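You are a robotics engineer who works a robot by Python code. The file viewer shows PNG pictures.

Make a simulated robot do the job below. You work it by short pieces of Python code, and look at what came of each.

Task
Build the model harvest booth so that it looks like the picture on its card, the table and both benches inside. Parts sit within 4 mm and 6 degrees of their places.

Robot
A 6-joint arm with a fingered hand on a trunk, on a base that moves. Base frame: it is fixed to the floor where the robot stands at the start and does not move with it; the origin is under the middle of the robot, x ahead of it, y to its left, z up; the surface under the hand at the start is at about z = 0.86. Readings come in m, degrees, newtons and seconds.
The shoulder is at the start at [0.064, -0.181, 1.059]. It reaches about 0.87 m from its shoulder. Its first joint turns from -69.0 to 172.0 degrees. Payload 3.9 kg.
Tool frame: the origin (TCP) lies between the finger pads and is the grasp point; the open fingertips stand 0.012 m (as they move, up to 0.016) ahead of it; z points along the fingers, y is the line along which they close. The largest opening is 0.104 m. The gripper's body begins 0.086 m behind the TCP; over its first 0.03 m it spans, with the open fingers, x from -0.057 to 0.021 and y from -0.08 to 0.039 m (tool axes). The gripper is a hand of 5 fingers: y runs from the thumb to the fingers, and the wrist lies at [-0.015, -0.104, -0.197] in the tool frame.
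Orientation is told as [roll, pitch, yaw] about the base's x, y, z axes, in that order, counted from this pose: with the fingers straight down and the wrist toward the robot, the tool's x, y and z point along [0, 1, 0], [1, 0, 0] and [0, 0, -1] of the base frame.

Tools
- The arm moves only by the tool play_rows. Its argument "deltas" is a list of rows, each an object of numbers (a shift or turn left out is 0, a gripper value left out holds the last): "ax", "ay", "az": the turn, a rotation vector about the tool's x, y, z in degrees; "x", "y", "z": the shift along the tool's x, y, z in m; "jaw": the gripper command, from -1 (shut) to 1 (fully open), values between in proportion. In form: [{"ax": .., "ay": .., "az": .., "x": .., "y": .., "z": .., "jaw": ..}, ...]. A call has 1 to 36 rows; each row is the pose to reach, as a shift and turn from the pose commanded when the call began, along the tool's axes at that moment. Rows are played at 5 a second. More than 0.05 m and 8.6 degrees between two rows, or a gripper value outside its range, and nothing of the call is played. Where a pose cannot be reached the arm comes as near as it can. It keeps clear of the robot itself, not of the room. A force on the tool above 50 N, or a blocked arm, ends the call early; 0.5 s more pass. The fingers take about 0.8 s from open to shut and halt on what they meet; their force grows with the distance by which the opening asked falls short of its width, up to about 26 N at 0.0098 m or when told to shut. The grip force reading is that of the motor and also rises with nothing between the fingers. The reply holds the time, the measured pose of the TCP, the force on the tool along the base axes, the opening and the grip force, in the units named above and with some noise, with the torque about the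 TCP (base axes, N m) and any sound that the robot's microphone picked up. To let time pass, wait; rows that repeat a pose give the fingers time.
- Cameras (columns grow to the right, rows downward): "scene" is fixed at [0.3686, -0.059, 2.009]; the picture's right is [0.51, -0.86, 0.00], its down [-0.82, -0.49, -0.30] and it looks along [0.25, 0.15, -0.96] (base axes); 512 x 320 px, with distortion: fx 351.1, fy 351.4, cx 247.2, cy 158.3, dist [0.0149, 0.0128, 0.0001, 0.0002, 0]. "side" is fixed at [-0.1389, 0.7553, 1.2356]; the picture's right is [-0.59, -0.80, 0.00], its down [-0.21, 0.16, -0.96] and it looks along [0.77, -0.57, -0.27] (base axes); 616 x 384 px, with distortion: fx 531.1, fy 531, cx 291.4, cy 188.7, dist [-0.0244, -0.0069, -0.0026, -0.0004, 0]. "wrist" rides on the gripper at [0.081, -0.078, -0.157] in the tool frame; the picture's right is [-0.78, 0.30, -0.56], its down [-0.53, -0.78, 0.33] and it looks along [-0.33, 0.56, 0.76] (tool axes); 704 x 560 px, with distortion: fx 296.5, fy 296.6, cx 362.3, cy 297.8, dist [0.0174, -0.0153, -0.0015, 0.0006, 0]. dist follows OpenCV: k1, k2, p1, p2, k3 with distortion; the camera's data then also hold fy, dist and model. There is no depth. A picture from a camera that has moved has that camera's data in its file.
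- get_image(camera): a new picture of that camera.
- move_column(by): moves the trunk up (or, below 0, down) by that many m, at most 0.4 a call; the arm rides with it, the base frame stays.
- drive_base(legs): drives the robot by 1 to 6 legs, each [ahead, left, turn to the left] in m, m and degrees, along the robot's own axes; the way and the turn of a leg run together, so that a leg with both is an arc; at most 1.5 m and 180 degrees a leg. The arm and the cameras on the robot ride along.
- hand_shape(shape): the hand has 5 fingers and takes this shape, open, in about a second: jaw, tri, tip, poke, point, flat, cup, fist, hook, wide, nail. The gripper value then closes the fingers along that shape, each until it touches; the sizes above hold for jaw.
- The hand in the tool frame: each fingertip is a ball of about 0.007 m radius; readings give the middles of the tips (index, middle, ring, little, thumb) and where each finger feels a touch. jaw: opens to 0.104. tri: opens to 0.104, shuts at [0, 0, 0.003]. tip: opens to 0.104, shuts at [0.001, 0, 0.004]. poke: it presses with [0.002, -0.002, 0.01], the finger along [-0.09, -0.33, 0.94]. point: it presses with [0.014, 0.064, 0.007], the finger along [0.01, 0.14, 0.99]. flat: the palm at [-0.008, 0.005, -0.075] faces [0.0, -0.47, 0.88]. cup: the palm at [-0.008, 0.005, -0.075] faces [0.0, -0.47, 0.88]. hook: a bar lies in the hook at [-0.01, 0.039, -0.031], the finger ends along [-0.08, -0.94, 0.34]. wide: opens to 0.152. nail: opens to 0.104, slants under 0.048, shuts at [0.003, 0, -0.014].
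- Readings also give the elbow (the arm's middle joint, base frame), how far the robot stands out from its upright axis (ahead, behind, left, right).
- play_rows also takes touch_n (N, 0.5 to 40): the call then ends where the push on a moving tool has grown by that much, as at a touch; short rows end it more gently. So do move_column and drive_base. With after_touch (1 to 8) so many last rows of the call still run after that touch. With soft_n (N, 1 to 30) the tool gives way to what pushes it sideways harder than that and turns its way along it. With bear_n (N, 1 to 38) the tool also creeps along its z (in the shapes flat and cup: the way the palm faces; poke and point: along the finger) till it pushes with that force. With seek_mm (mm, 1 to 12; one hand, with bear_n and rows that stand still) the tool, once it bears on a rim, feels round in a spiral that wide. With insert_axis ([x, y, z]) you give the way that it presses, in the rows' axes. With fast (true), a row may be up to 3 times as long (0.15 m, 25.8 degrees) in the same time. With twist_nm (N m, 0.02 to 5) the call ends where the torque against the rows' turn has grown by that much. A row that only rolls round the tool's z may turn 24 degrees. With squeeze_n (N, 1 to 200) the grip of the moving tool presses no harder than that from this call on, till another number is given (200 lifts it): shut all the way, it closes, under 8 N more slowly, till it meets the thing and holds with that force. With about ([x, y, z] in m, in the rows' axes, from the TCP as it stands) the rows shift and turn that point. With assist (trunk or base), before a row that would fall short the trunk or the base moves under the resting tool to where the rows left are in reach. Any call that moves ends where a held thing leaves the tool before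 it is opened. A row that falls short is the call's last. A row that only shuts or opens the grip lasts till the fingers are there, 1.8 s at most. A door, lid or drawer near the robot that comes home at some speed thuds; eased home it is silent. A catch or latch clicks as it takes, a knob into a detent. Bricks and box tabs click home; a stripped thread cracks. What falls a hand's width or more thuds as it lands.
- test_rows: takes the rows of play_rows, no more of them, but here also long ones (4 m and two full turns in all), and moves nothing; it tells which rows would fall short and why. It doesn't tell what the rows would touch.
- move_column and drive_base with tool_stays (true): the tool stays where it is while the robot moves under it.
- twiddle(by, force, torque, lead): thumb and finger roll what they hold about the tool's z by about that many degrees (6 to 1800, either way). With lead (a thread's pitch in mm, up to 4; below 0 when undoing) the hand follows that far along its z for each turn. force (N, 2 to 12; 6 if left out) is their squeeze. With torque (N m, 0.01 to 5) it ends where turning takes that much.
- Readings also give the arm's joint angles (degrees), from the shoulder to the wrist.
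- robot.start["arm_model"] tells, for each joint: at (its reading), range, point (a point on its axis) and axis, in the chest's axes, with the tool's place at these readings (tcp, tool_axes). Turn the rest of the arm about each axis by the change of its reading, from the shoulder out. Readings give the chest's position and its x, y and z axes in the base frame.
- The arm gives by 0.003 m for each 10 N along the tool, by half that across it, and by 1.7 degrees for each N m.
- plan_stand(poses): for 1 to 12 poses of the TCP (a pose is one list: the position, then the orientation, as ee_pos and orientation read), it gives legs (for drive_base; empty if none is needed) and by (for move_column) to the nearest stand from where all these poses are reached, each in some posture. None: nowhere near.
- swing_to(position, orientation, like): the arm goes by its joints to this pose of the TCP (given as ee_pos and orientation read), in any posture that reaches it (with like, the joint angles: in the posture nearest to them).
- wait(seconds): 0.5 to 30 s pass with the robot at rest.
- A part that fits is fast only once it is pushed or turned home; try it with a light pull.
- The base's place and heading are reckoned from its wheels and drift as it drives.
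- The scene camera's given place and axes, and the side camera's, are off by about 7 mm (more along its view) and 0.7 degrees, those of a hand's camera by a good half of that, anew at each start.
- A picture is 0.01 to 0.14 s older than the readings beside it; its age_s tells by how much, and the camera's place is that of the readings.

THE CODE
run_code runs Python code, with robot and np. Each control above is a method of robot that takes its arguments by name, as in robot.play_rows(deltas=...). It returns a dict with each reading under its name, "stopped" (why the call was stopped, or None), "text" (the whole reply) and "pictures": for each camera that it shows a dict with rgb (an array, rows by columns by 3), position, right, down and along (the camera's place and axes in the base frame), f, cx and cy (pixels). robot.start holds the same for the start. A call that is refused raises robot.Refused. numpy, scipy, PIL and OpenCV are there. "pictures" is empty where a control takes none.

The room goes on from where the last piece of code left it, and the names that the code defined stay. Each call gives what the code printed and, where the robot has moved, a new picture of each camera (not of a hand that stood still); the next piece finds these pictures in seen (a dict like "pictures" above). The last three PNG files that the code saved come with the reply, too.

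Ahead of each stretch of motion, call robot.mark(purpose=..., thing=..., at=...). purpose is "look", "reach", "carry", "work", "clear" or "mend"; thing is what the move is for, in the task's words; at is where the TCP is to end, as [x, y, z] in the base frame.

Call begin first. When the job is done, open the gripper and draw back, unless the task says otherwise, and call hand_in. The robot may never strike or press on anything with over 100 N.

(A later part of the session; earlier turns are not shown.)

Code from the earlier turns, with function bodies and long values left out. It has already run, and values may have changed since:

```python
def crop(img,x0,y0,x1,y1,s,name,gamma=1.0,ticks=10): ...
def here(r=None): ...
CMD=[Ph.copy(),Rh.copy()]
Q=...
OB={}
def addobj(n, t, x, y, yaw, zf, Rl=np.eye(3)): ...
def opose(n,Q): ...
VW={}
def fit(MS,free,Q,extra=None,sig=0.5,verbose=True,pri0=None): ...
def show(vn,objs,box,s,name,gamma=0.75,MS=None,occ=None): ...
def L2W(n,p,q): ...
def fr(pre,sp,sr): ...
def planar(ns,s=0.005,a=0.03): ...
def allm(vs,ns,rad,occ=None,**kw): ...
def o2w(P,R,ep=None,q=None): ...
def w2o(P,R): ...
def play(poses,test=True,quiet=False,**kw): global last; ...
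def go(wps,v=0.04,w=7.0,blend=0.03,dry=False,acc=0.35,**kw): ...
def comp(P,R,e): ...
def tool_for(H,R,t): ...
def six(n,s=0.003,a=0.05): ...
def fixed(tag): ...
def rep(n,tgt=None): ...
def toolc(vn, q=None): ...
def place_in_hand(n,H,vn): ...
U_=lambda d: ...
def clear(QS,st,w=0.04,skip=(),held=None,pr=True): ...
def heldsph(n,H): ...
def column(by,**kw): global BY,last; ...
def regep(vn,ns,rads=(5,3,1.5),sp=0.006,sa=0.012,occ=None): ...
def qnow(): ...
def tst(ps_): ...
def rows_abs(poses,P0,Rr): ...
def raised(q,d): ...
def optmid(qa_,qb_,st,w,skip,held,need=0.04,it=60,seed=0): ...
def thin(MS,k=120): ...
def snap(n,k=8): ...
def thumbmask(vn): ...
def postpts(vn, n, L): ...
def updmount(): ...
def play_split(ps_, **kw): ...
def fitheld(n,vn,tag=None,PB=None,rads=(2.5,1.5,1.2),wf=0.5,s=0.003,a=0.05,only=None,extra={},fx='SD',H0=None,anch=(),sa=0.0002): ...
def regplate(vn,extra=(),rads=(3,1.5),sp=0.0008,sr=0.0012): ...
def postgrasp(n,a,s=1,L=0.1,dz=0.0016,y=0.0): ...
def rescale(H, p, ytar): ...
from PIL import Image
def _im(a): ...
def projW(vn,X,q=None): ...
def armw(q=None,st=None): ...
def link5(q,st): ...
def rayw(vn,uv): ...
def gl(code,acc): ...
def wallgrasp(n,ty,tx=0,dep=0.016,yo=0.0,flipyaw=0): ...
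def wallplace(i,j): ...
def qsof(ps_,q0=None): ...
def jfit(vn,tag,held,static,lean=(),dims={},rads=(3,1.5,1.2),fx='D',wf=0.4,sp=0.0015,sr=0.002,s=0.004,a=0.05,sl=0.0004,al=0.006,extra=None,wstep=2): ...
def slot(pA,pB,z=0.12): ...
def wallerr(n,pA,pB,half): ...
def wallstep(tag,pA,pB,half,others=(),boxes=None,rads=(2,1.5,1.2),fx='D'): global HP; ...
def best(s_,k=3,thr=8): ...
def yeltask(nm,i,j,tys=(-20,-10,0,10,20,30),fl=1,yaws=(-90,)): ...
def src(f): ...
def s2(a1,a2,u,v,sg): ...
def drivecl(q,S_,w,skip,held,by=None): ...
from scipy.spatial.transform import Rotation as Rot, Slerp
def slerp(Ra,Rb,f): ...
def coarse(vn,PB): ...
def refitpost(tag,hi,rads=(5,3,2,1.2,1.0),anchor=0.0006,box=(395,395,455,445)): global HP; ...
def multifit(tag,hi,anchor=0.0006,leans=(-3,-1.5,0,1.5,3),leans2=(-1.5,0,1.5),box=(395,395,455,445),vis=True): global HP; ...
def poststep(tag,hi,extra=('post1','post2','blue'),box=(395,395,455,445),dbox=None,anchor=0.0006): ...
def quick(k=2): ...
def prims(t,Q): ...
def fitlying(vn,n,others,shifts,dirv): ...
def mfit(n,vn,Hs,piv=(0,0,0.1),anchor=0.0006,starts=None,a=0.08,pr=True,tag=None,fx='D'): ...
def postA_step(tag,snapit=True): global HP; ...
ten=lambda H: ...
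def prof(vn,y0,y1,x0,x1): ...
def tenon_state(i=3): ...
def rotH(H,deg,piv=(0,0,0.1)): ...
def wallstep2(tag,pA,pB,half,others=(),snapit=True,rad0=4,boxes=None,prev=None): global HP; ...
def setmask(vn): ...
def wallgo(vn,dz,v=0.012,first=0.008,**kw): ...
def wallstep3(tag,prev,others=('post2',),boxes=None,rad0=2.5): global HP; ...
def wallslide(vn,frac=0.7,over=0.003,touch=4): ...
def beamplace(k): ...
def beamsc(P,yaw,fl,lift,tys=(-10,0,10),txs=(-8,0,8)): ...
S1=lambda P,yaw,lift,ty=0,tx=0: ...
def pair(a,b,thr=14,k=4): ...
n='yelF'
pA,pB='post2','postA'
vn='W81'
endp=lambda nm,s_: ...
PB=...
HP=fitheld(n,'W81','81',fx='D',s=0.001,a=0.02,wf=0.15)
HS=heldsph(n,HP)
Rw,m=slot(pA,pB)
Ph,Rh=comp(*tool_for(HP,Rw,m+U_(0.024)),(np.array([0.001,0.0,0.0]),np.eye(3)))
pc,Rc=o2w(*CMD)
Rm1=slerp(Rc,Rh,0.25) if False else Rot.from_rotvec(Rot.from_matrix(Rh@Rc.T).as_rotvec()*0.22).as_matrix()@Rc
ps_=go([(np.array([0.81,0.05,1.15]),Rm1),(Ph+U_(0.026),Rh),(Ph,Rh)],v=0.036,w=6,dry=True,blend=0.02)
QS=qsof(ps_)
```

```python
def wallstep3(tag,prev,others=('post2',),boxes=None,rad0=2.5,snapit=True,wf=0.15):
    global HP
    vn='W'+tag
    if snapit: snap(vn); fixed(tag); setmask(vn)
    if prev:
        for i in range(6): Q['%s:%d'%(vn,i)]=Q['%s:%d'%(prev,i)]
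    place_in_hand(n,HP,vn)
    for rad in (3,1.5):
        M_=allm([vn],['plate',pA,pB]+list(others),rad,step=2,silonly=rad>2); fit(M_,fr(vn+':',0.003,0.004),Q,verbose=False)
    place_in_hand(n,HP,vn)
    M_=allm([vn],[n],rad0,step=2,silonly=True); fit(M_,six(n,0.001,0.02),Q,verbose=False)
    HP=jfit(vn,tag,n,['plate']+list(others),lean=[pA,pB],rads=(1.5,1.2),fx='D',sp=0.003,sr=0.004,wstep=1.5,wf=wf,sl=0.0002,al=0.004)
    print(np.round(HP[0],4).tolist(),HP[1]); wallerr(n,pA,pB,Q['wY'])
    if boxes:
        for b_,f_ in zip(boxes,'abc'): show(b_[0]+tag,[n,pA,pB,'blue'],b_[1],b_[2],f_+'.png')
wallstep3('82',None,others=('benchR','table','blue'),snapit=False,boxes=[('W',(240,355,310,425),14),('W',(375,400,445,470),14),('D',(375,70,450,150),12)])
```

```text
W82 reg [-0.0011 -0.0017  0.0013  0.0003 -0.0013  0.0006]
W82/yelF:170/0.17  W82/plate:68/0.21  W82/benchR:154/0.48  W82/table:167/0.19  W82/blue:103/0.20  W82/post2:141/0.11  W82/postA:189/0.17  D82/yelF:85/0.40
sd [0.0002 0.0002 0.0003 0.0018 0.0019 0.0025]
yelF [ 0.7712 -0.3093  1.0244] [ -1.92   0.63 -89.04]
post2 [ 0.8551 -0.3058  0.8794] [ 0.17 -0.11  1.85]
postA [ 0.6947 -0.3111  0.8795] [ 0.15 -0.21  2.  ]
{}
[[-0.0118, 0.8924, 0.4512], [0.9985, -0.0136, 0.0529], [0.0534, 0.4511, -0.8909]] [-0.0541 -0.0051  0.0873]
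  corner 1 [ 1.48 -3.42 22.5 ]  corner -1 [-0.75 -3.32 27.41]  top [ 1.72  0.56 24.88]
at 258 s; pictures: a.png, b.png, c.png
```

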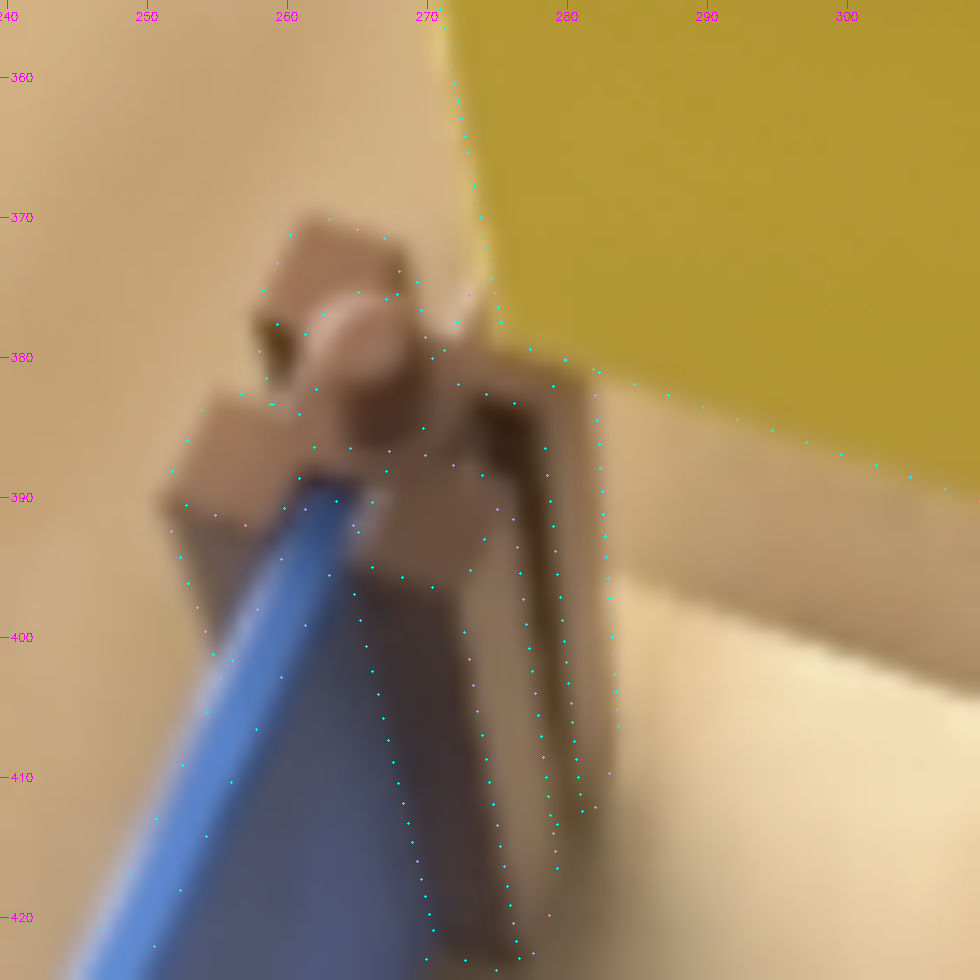

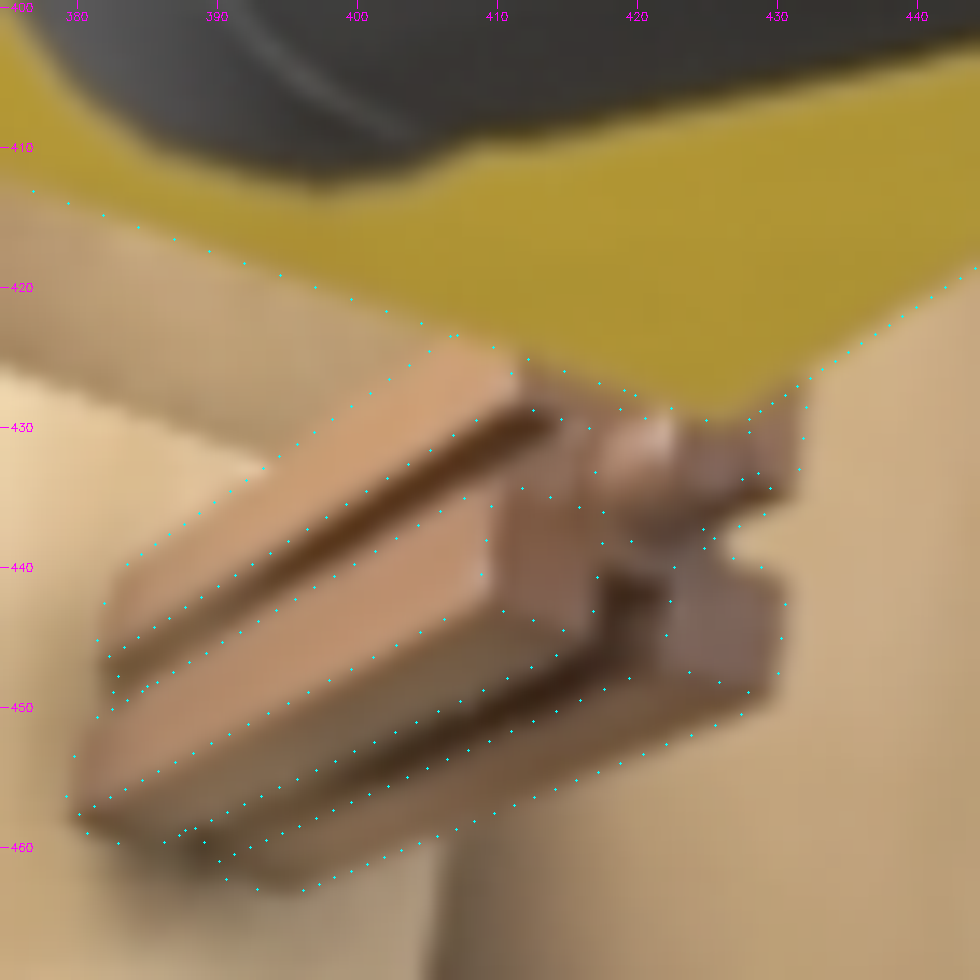

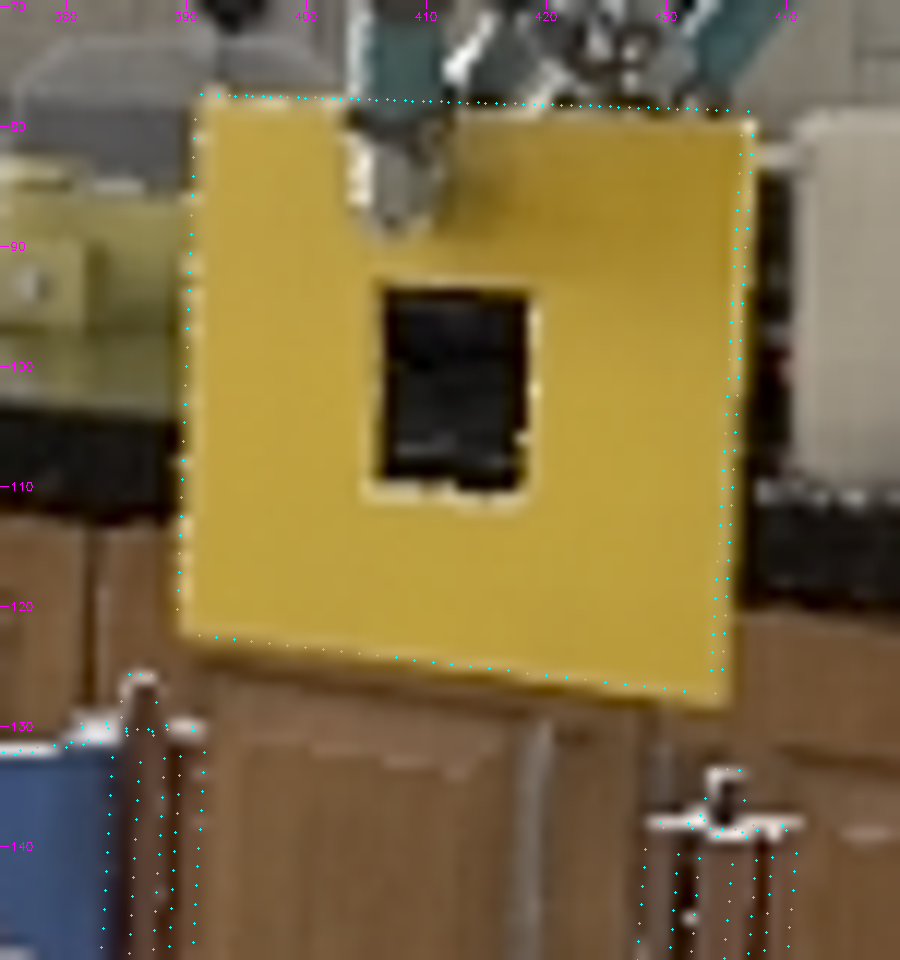

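```python
r=wallgo('W82',0.004,v=0.006,first=0.011,touch_n=3)
wallstep3('83','W82',others=('benchR','table','blue'),boxes=[('W',(240,350,310,420),14),('W',(380,395,450,465),14),('D',(375,75,450,155),12)])
```

```text
move [ -0.09   1.67 -20.6 ] [-0.58 -1.93  0.89]
rows 6 margin 23 slack 0.078 elbow z 1.181 max dq 2 err 0.0000 end q [ 22.  60.   0.  70.   9. -89. 111.]
{'stopped': None, 'clock': 260.1, 'ee_pos': [0.7807, -0.3213, 1.1051], 'orientation': [26.4, -3.1, -89.9], 'ft_force': [-0.8, 0.6, -0.4], 'torque': [0.01, 0.0, 0.03], 'gripper_width': 0.0055, 'grasp_force': 6.9}
fingertips: [[0.008, 0.0069, 0.0034], [-0.0091, 0.0066, 0.0025], [-0.0248, -0.0044, -0.0658], [-0.0374, -0.0051, -0.0709], [0.0005, -0.0083, 0.002]]
touch: [[0.0082, 0.0016, 0.0028], [-0.0087, 0.0024, 0.0026], -, -, [0.0, -0.0016, 0.0017]]
joints allow a turn about the tool's z of: [40.0, -10.0]
W83 reg [-0.0008 -0.0026  0.0012  0.002  -0.0024 -0.0006]
W83/yelF:176/0.13  W83/plate:66/0.20  W83/benchR:141/0.51  W83/table:172/0.21  W83/blue:103/0.15  W83/post2:143/0.11  W83/postA:199/0.13  D83/yelF:82/0.45
sd [0.0002 0.0002 0.0003 0.0017 0.0018 0.0023]
yelF [ 0.7761 -0.3078  1.0045] [  1.05   0.36 -88.8 ]
post2 [ 0.855  -0.3058  0.8794] [ 0.3  -0.01  1.9 ]
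postA [ 0.6947 -0.311   0.8795] [ 0.32 -0.3   2.19]
{}
[[-0.0206, 0.9025, 0.4303], [0.9984, -0.0045, 0.0572], [0.0536, 0.4308, -0.9009]] [-0.0522 -0.006   0.0875]
  corner 1 [-0.32  1.58  6.34]  corner -1 [-2.02  1.62  3.65]  top [-0.46 -0.57  4.97]
at 260 s; pictures: scene, wrist, side, a.png, b.png, c.png
```

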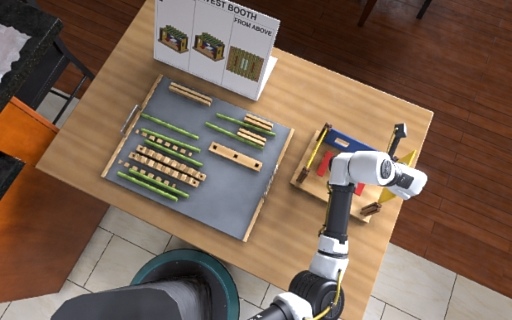

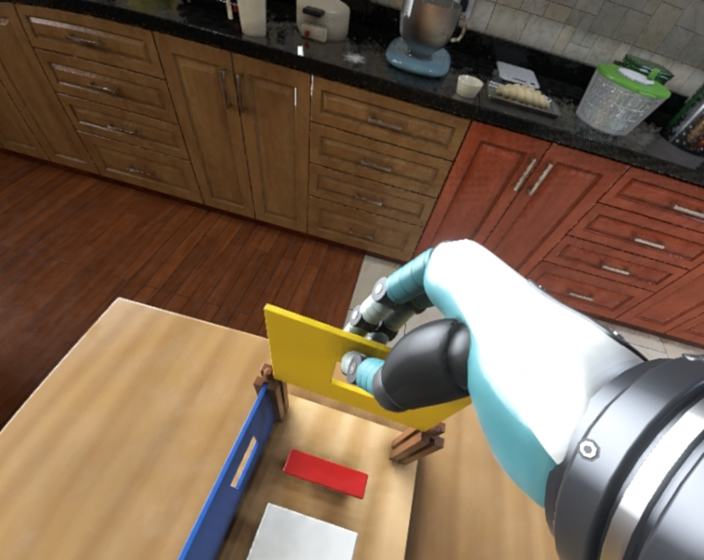

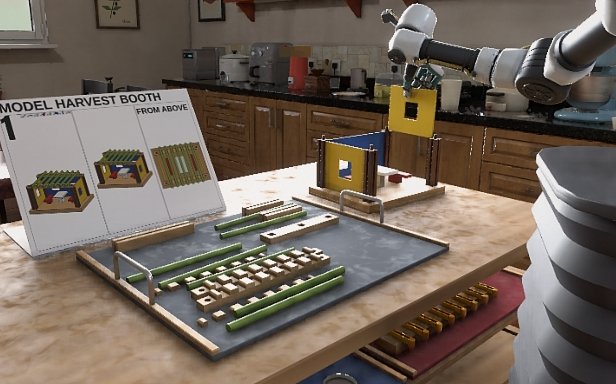

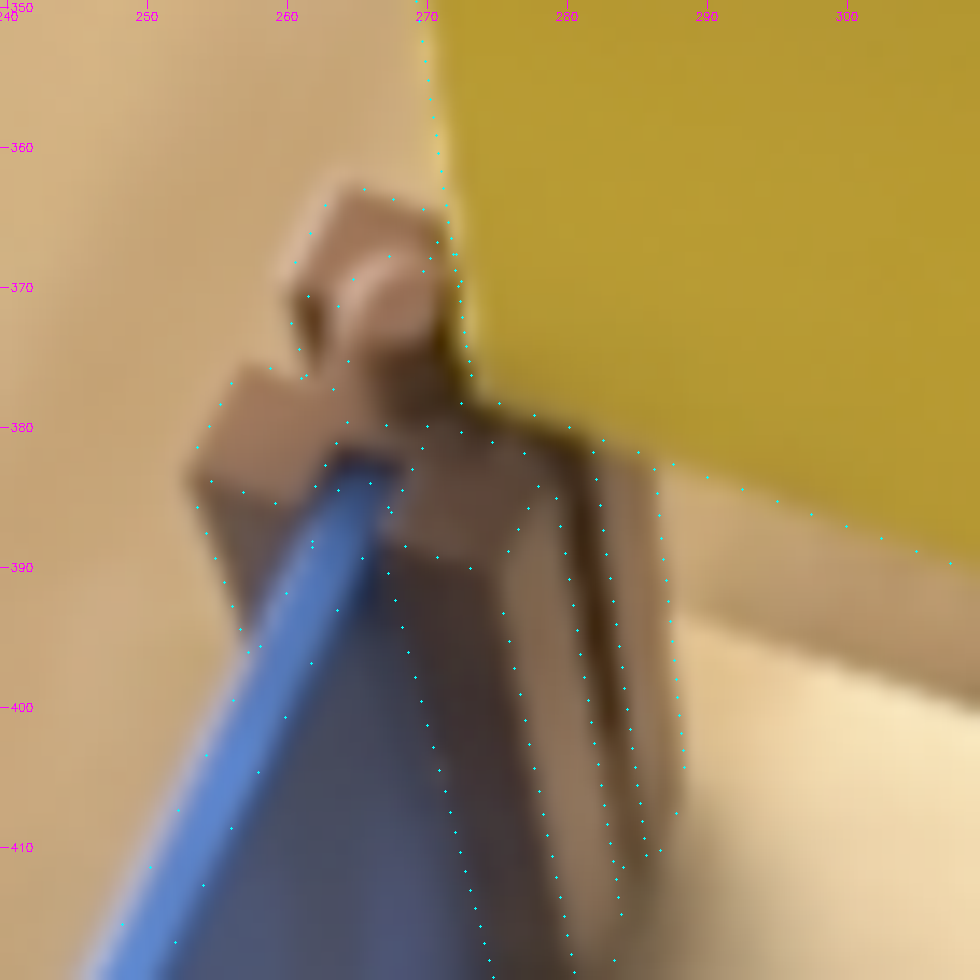

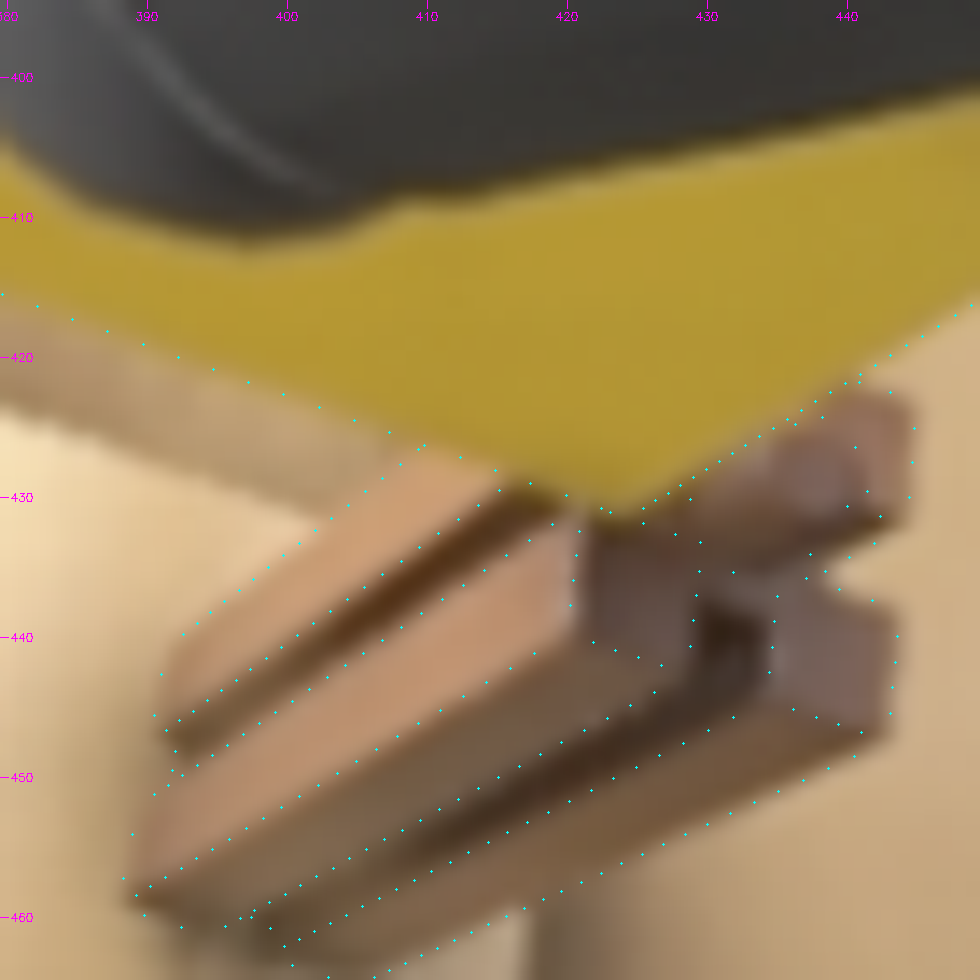

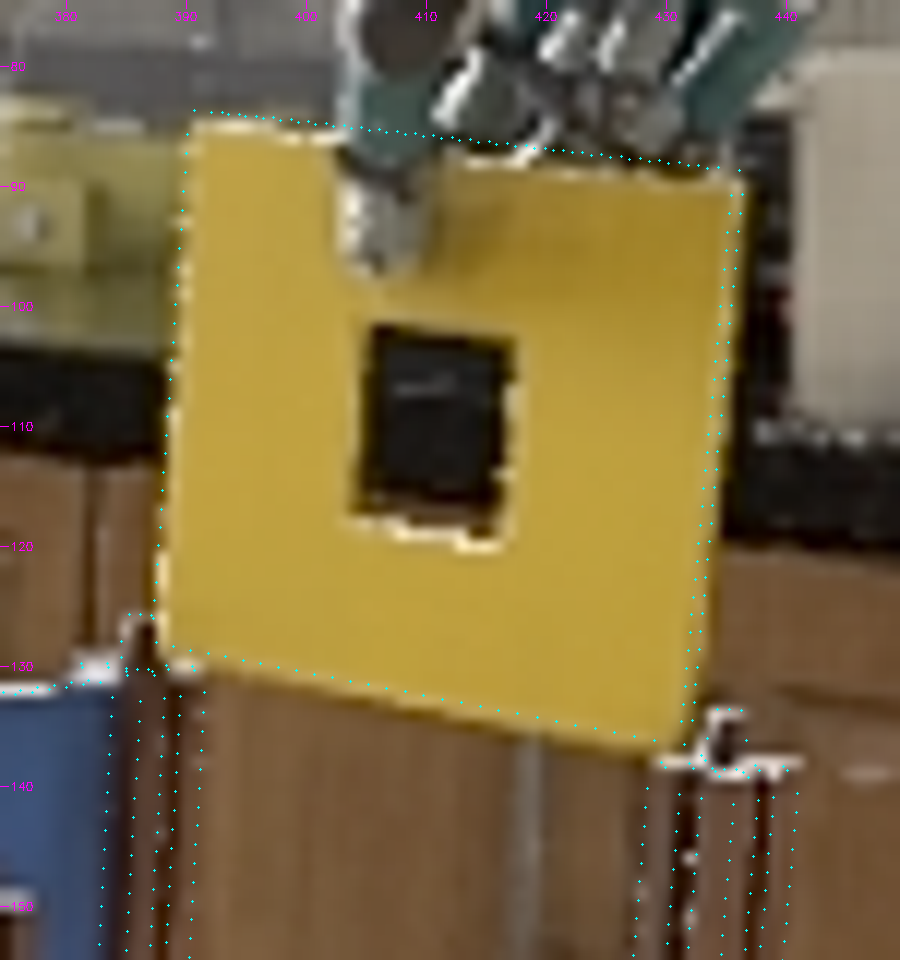

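```python
def nudge(d,rot=(0,0,0),piv=None,nrow=2,**kw):
    # shift d (world, m) and turn rot (deg, world) about piv
    pc,Rc=o2w(*CMD); piv=pc if piv is None else piv; ps_=[]
    for t in np.linspace(0,1,nrow+1)[1:]:
        Rd=Rot.from_rotvec(np.radians(rot)*t).as_matrix(); ps_.append((*w2o(piv+Rd@(pc-piv)+np.array(d)*t,Rd@Rc),None))
    return play(ps_,**kw)
r=nudge((-0.0013,-0.0010,-0.0013),(0,0,0.65),piv=opose(n,Q)[1])
wallstep3('84','W83',others=('benchR','table','blue'),boxes=[('W',(240,350,310,420),14),('W',(380,395,450,465),14)])
```

```text
{'stopped': None, 'clock': 260.7, 'ee_pos': [0.7793, -0.3218, 1.1035], 'orientation': [26.6, -3.3, -89.4], 'ft_force': [0.2, 0.2, -1.0], 'torque': [0.03, 0.01, -0.01], 'gripper_width': 0.0049, 'grasp_force': 7.0}
fingertips: [[0.008, 0.0069, 0.0034], [-0.0091, 0.0066, 0.0025], [-0.0248, -0.0044, -0.0658], [-0.0374, -0.0051, -0.0709], [0.0005, -0.0083, 0.002]]
touch: [[0.0076, 0.002, 0.0022], [-0.0085, 0.0023, 0.003], -, -, [0.0, -0.0021, 0.0024]]
joints allow a turn about the tool's z of: [50.0, -10.0]
W84 reg [-0.0019 -0.0042  0.0021  0.002  -0.0016 -0.    ]
W84/yelF:167/0.23  W84/plate:64/0.18  W84/benchR:146/0.50  W84/table:169/0.20  W84/blue:105/0.15  W84/post2:156/0.11  W84/postA:211/0.14  D84/yelF:82/0.35
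sd [0.0002 0.0002 0.0004 0.0019 0.0018 0.0028]
yelF [ 0.7734 -0.3107  1.0022] [ -0.07  -0.23 -88.08]
post2 [ 0.8551 -0.3057  0.8793] [ 0.31 -0.14  1.9 ]
postA [ 0.6947 -0.311   0.8795] [ 0.35 -0.42  2.36]
{}
[[-0.017, 0.8922, 0.4513], [0.9985, -0.0084, 0.0542], [0.0522, 0.4516, -0.8907]] [-0.0543 -0.005   0.0876]
  corner 1 [ 1.62 -0.98  2.65]  corner -1 [ 1.63 -0.98  2.83]  top [ 1.15 -0.84  2.74]
at 261 s; pictures: scene, wrist, side, a.png, b.png
```

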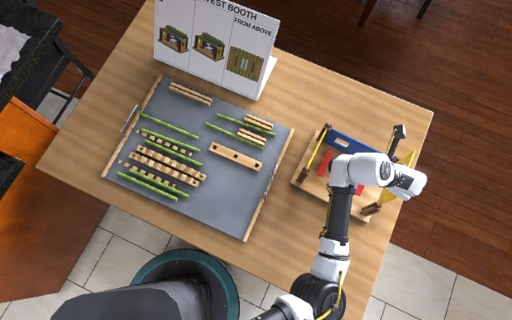

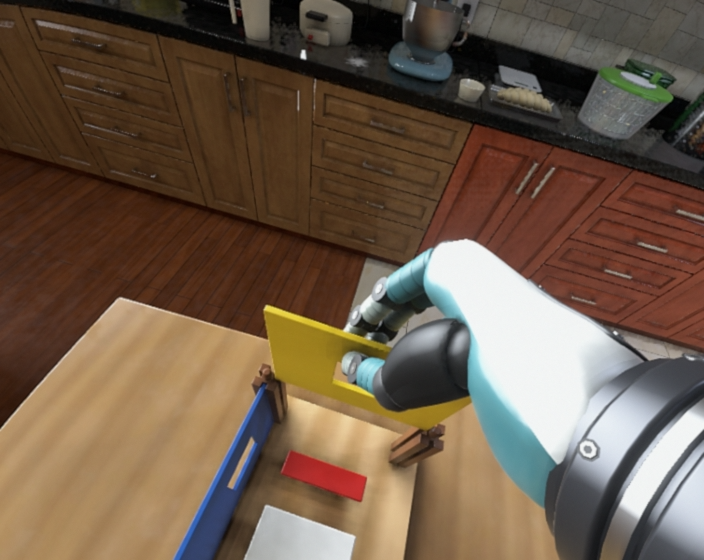

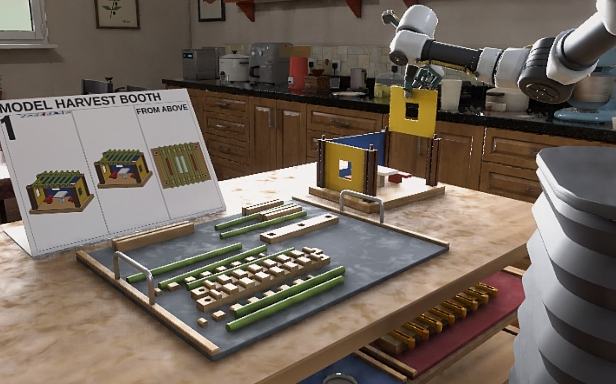

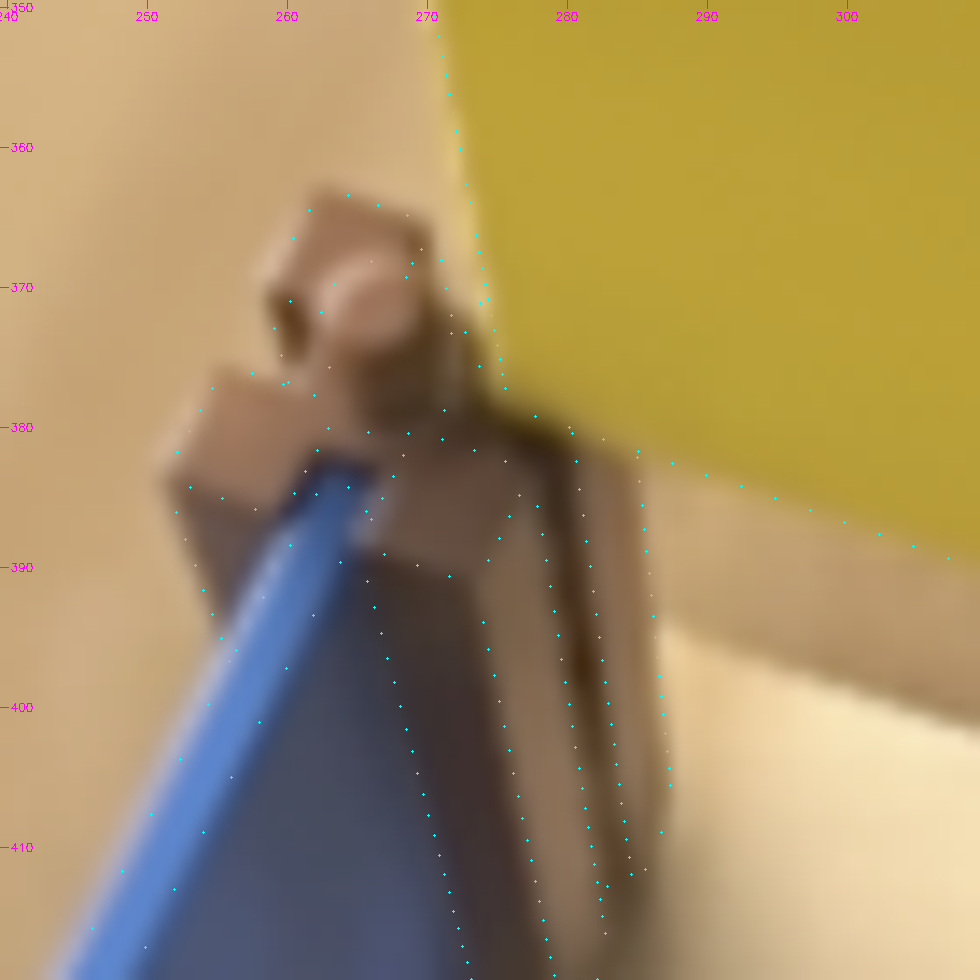

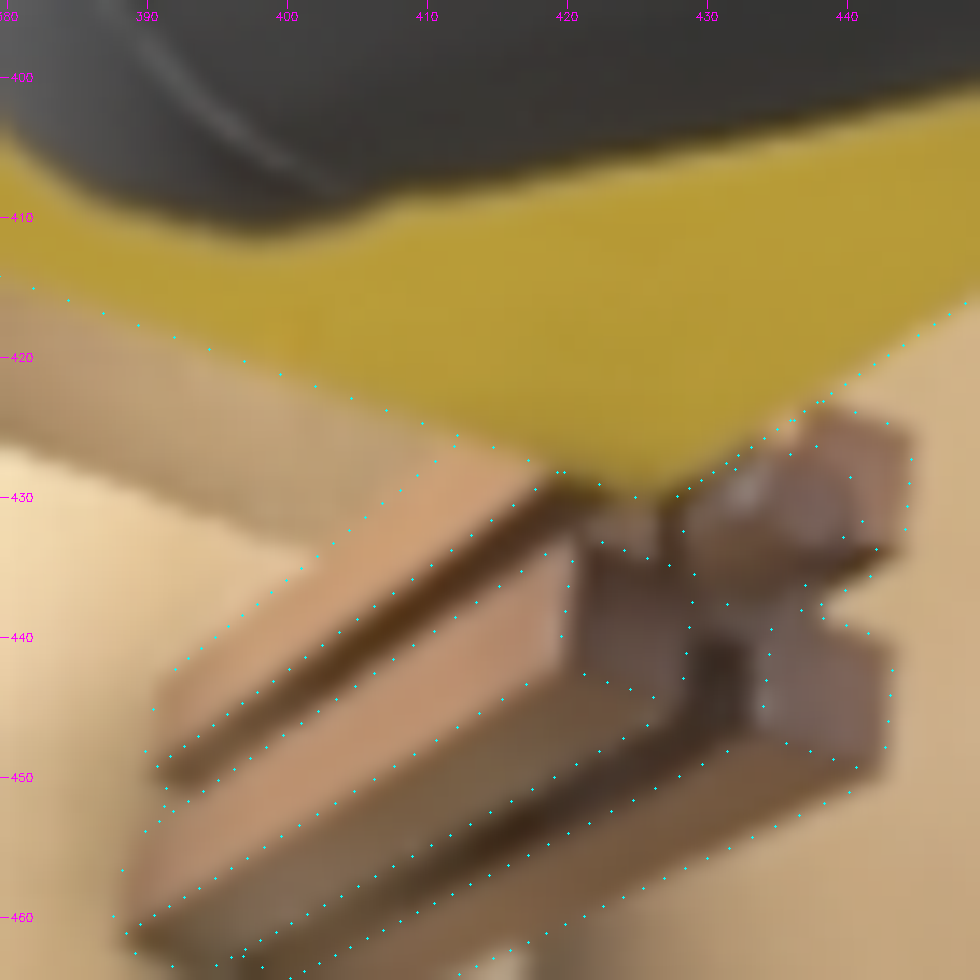

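```python
r=nudge((0.0005,0.0016,-0.0006))
wallstep3('85','W84',others=('benchR','table','blue'),boxes=[('W',(240,350,310,420),14),('W',(380,395,450,465),14)])
```

```text
{'stopped': None, 'clock': 261.9, 'ee_pos': [0.7806, -0.3191, 1.103], 'orientation': [26.6, -3.3, -89.4], 'ft_force': [0.5, -0.1, -0.5], 'torque': [0.02, 0.01, 0.03], 'gripper_width': 0.0049, 'grasp_force': 7.2}
fingertips: [[0.008, 0.0069, 0.0034], [-0.0091, 0.0066, 0.0025], [-0.0248, -0.0044, -0.0658], [-0.0374, -0.0051, -0.0709], [0.0005, -0.0083, 0.002]]
touch: [[0.0077, 0.0012, 0.0027], [-0.0085, 0.0017, 0.0027], -, -, [0.0002, -0.0021, 0.0014]]
joints allow a turn about the tool's z of: [50.0, -10.0]
W85 reg [-0.0009 -0.0024  0.0017  0.001  -0.0031  0.0001]
W85/yelF:162/0.26  W85/plate:66/0.15  W85/benchR:146/0.46  W85/table:110/0.26  W85/blue:104/0.16  W85/post2:146/0.13  W85/postA:211/0.12  D85/yelF:84/0.31
sd [0.0002 0.0002 0.0004 0.0019 0.0018 0.0029]
yelF [ 0.773  -0.3098  1.0019] [ -0.31  -0.63 -87.87]
post2 [ 0.8551 -0.3056  0.8793] [ 0.28 -0.19  1.88]
postA [ 0.6947 -0.311   0.8796] [ 0.36 -0.96  2.44]
{}
[[-0.0095, 0.8905, 0.4549], [0.9988, -0.013, 0.0462], [0.0471, 0.4548, -0.8894]] [-0.0548 -0.0045  0.0867]
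  corner 1 [ 0.49 -0.71  1.97]  corner -1 [ 0.89 -0.71  2.76]  top [-0.61 -0.08  2.36]
at 262 s; pictures: scene, wrist, side, a.png, b.png
```

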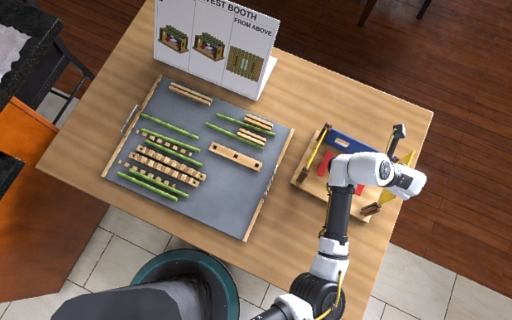

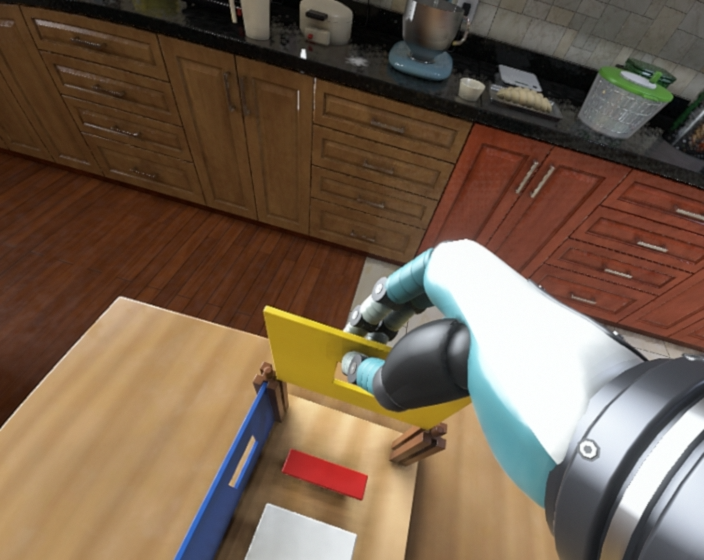

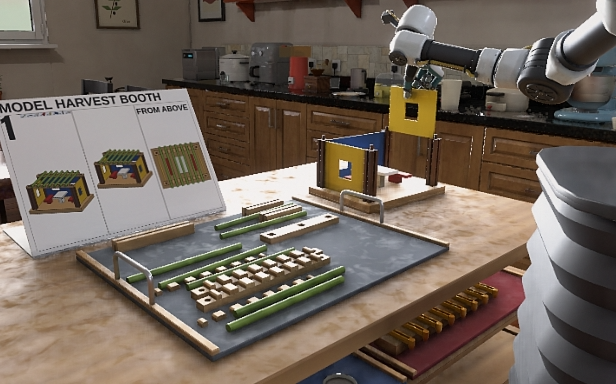

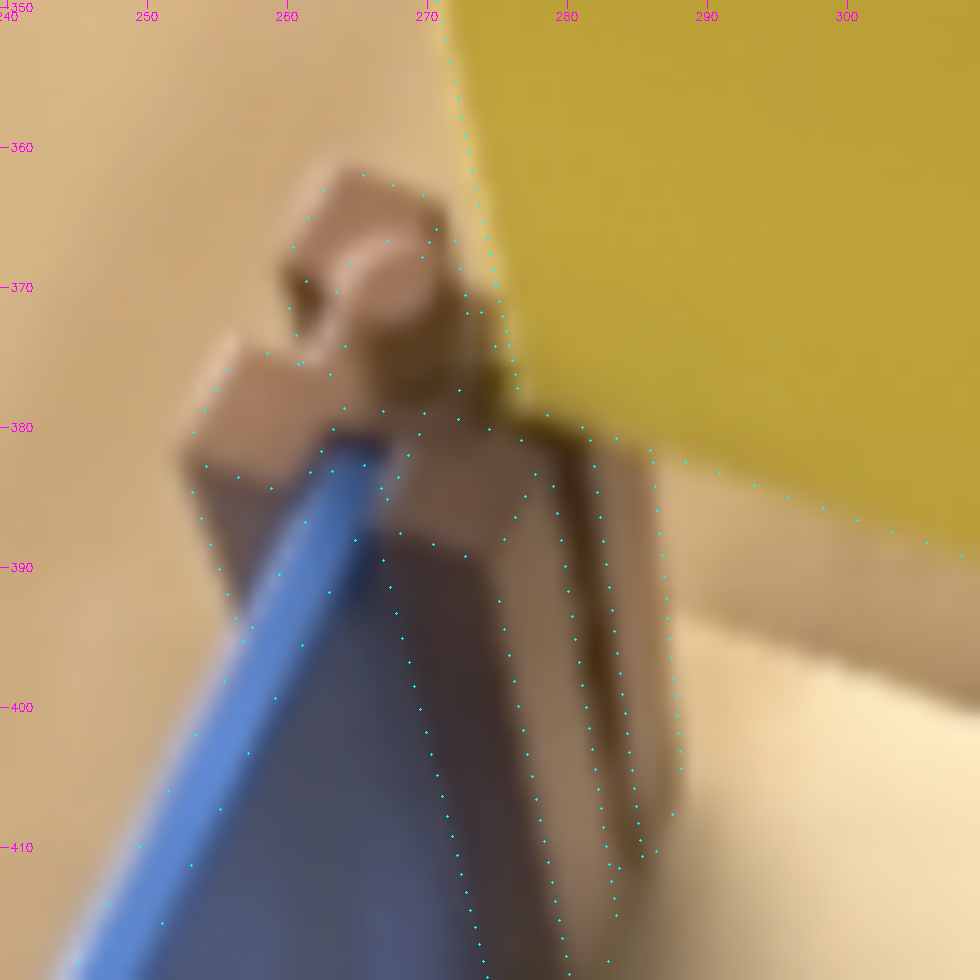

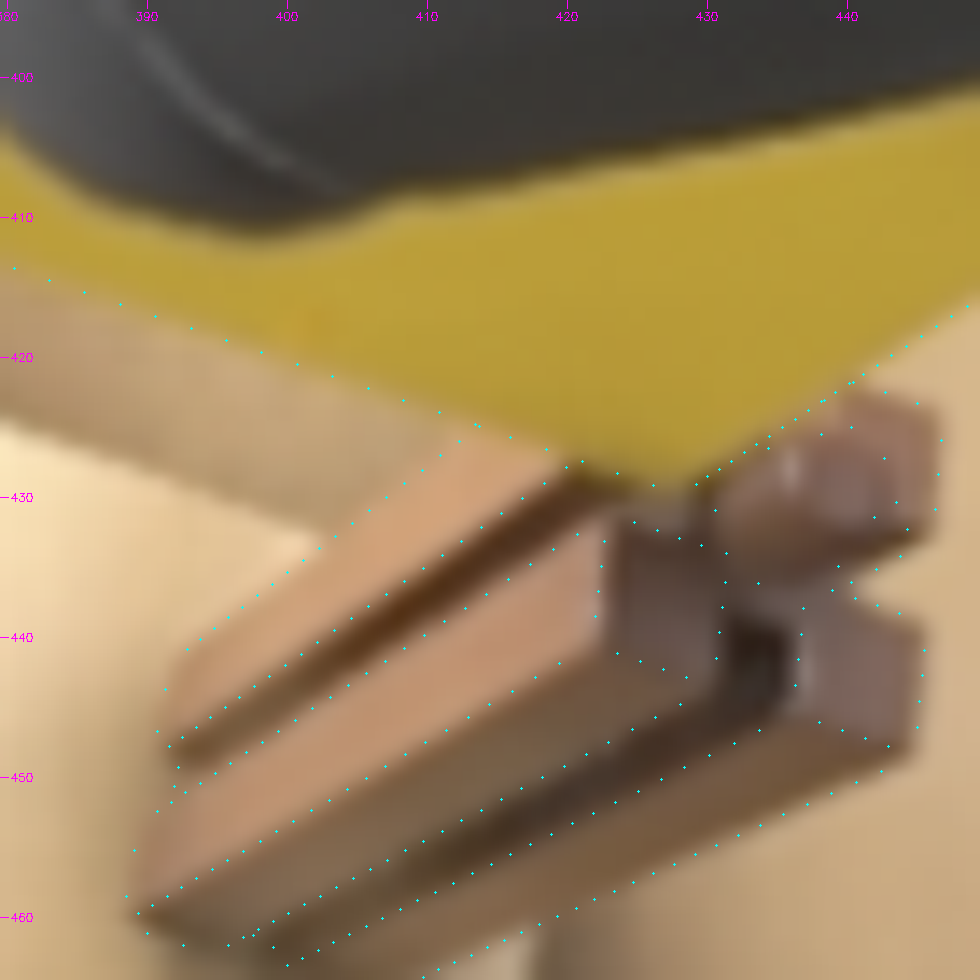

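```python
ims=[crop(VW['D'+t]['c']['rgb'],380,118,448,146,16,None,0.75,10) for t in ('83','84','85')]
Image.fromarray(np.concatenate(ims,0)).save('a.png')
ims=[crop(VW['W'+t]['c']['rgb'],410,410,452,452,12,None,0.75,10) for t in ('83','84','85')]
Image.fromarray(np.concatenate(ims,1)).save('b.png')
for t in ('83','84','85'): print(t,toolc('W'+t)[0].round(4),VW['W'+t]['c']['position'].round(4))
```

```text
83 [ 0.7836 -0.3086  1.1062] [ 0.7836 -0.2331  1.2776]
84 [ 0.7824 -0.3095  1.105 ] [ 0.7819 -0.2312  1.2748]
85 [ 0.7828 -0.3082  1.1041] [ 0.7815 -0.2318  1.2743]
at 262 s; pictures: a.png, b.png
```

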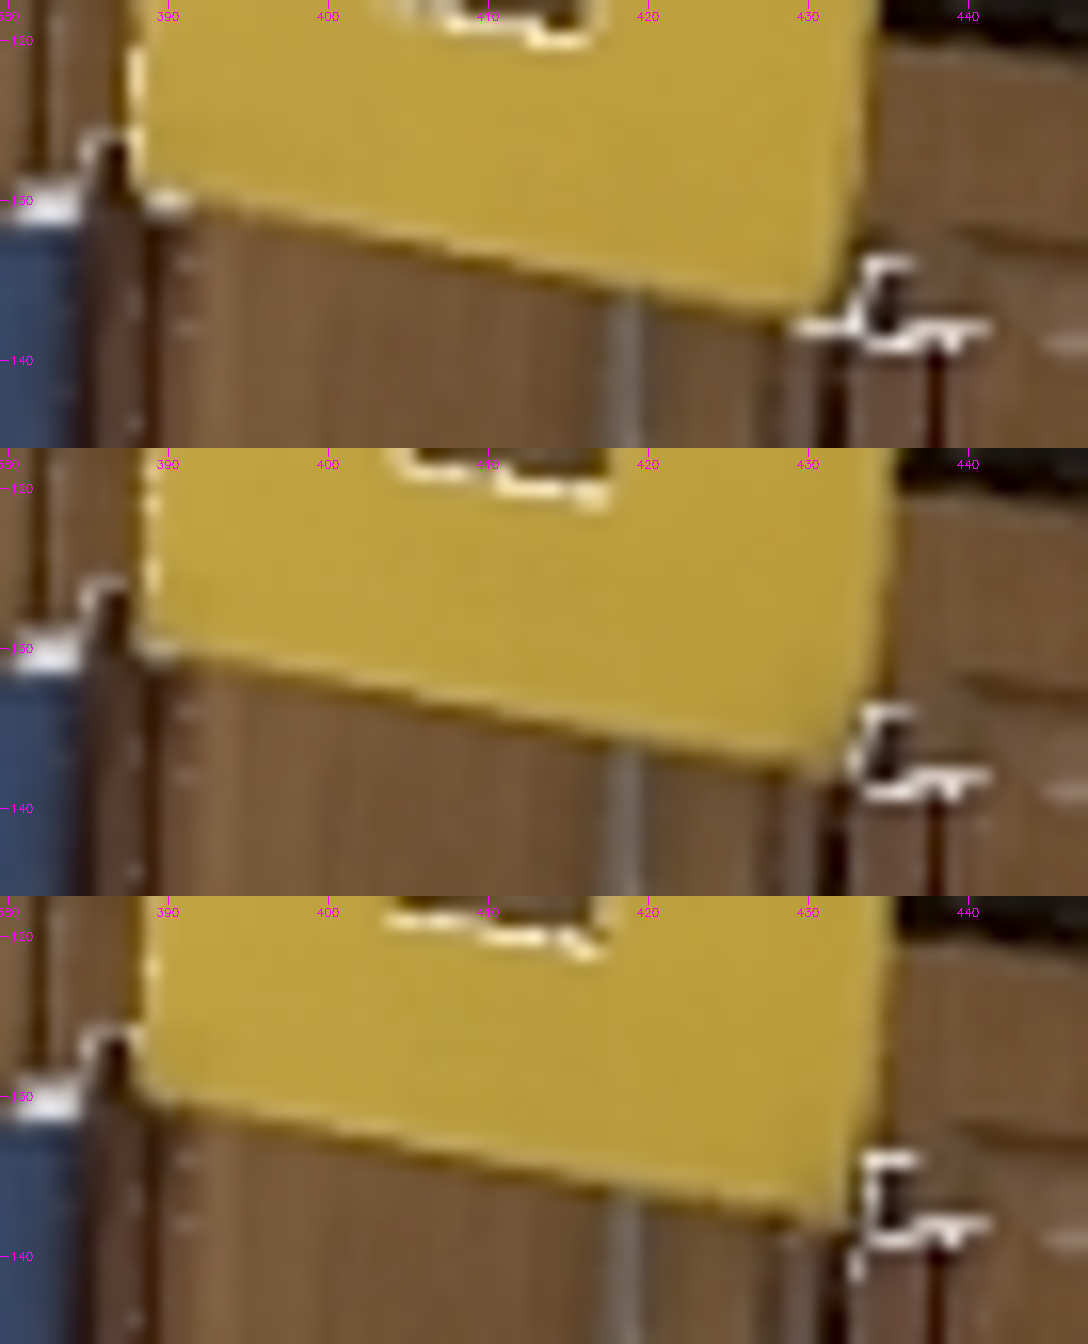

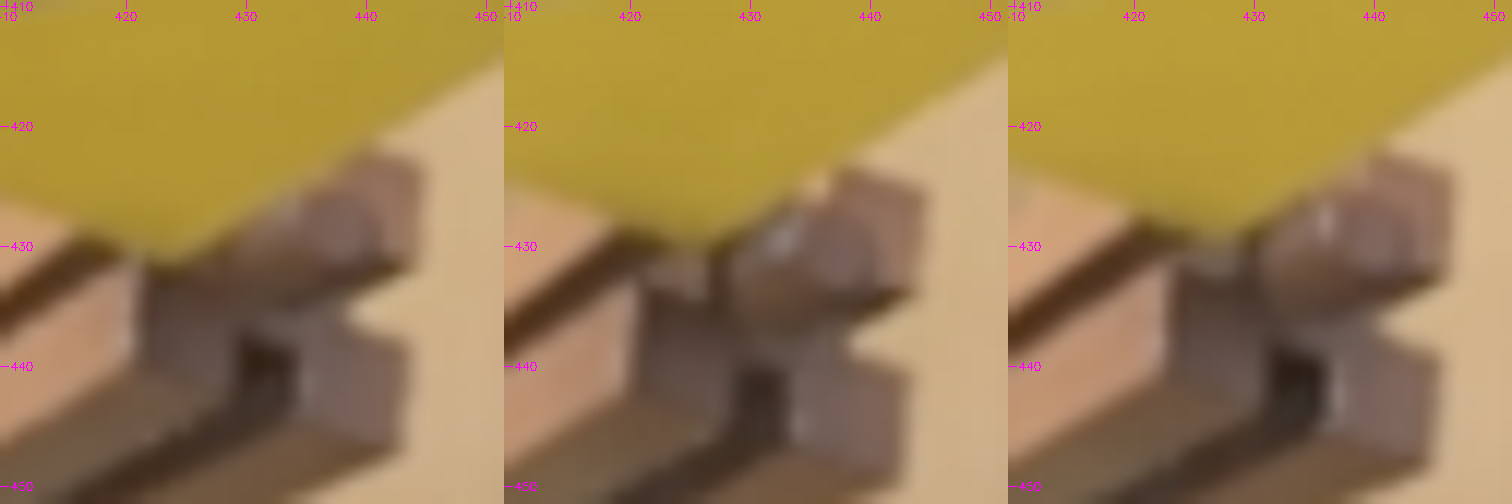

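```python
robot.mark(purpose='work',thing='second yellow wall',at=[float(x) for x in CMD[0]-U_(0.121)])
pc,Rc=o2w(*CMD)
D_=[(0.0002,0.0004,0.0008),(0.0005,0.0008,0.0008),(0.0005,0.0008,0.0),(0.0005,0.0008,-0.0015),(0.0005,0.0008,-0.0035),(0.0005,0.0008,-0.006),(0.0005,0.0008,-0.009)]
r=play([(*w2o(pc+np.array(d_),Rc),None) for d_ in D_],touch_n=2.5)
wallstep3('86','W85',others=('benchR','table','blue'),boxes=[('W',(240,345,310,415),14),('W',(385,395,455,465),14),('D',(375,75,450,155),12)])
```

```text
{'stopped': "stopped in row 7: the force on the tool changed by as much as was asked; the commanded pose now lies on the row's line, as far along as the tool got", 'clock': 264.1, 'ee_pos': [0.7809, -0.3198, 1.097], 'orientation': [26.6, -3.3, -89.4], 'ft_force': [0.0, -0.2, 0.1], 'torque': [0.02, -0.01, 0.0], 'gripper_width': 0.0052, 'grasp_force': 8.0}
fingertips: [[0.0064, 0.0082, 0.0033], [-0.0091, 0.0066, 0.0025], [-0.0248, -0.0044, -0.0658], [-0.0374, -0.0051, -0.0709], [0.0005, -0.0083, 0.002]]
touch: [[0.0071, 0.0021, 0.0025], [-0.0095, 0.0013, 0.0037], -, -, [-0.0002, -0.0021, 0.0023]]
joints allow a turn about the tool's z of: [40.0, -10.0]
stopped in row 7: the force on the tool changed by as much as was asked; the commanded pose now lies on the row's line, as far along as the tool got
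W86 reg [-0.0038 -0.0006 -0.0002 -0.0028 -0.0069 -0.0029]
W86/yelF:98/0.14  W86/plate:66/0.11  W86/benchR:140/0.56  W86/table:111/0.10  W86/blue:36/0.20  W86/post2:54/0.55  W86/postA:209/0.14  D86/yelF:60/0.96
sd [0.0006 0.0005 0.0015 0.0049 0.0045 0.0141]
yelF [ 0.7762 -0.3066  0.9987] [  2.68  -1.   -88.06]
post2 [ 0.8553 -0.3054  0.8793] [ 0.08 -0.33  1.83]
postA [ 0.6947 -0.3108  0.8795] [-0.05 -0.52  2.42]
{}
[[-0.0097, 0.9105, 0.4134], [0.9989, -0.0099, 0.0452], [0.0452, 0.4134, -0.9094]] [-0.0499 -0.0062  0.0841]
  corner 1 [-1.67  2.07  2.61]  corner -1 [-1.25  2.23 -4.24]  top [-3.5  -3.37 -0.96]
at 264 s; pictures: scene, wrist, side, a.png, b.png, c.png
```

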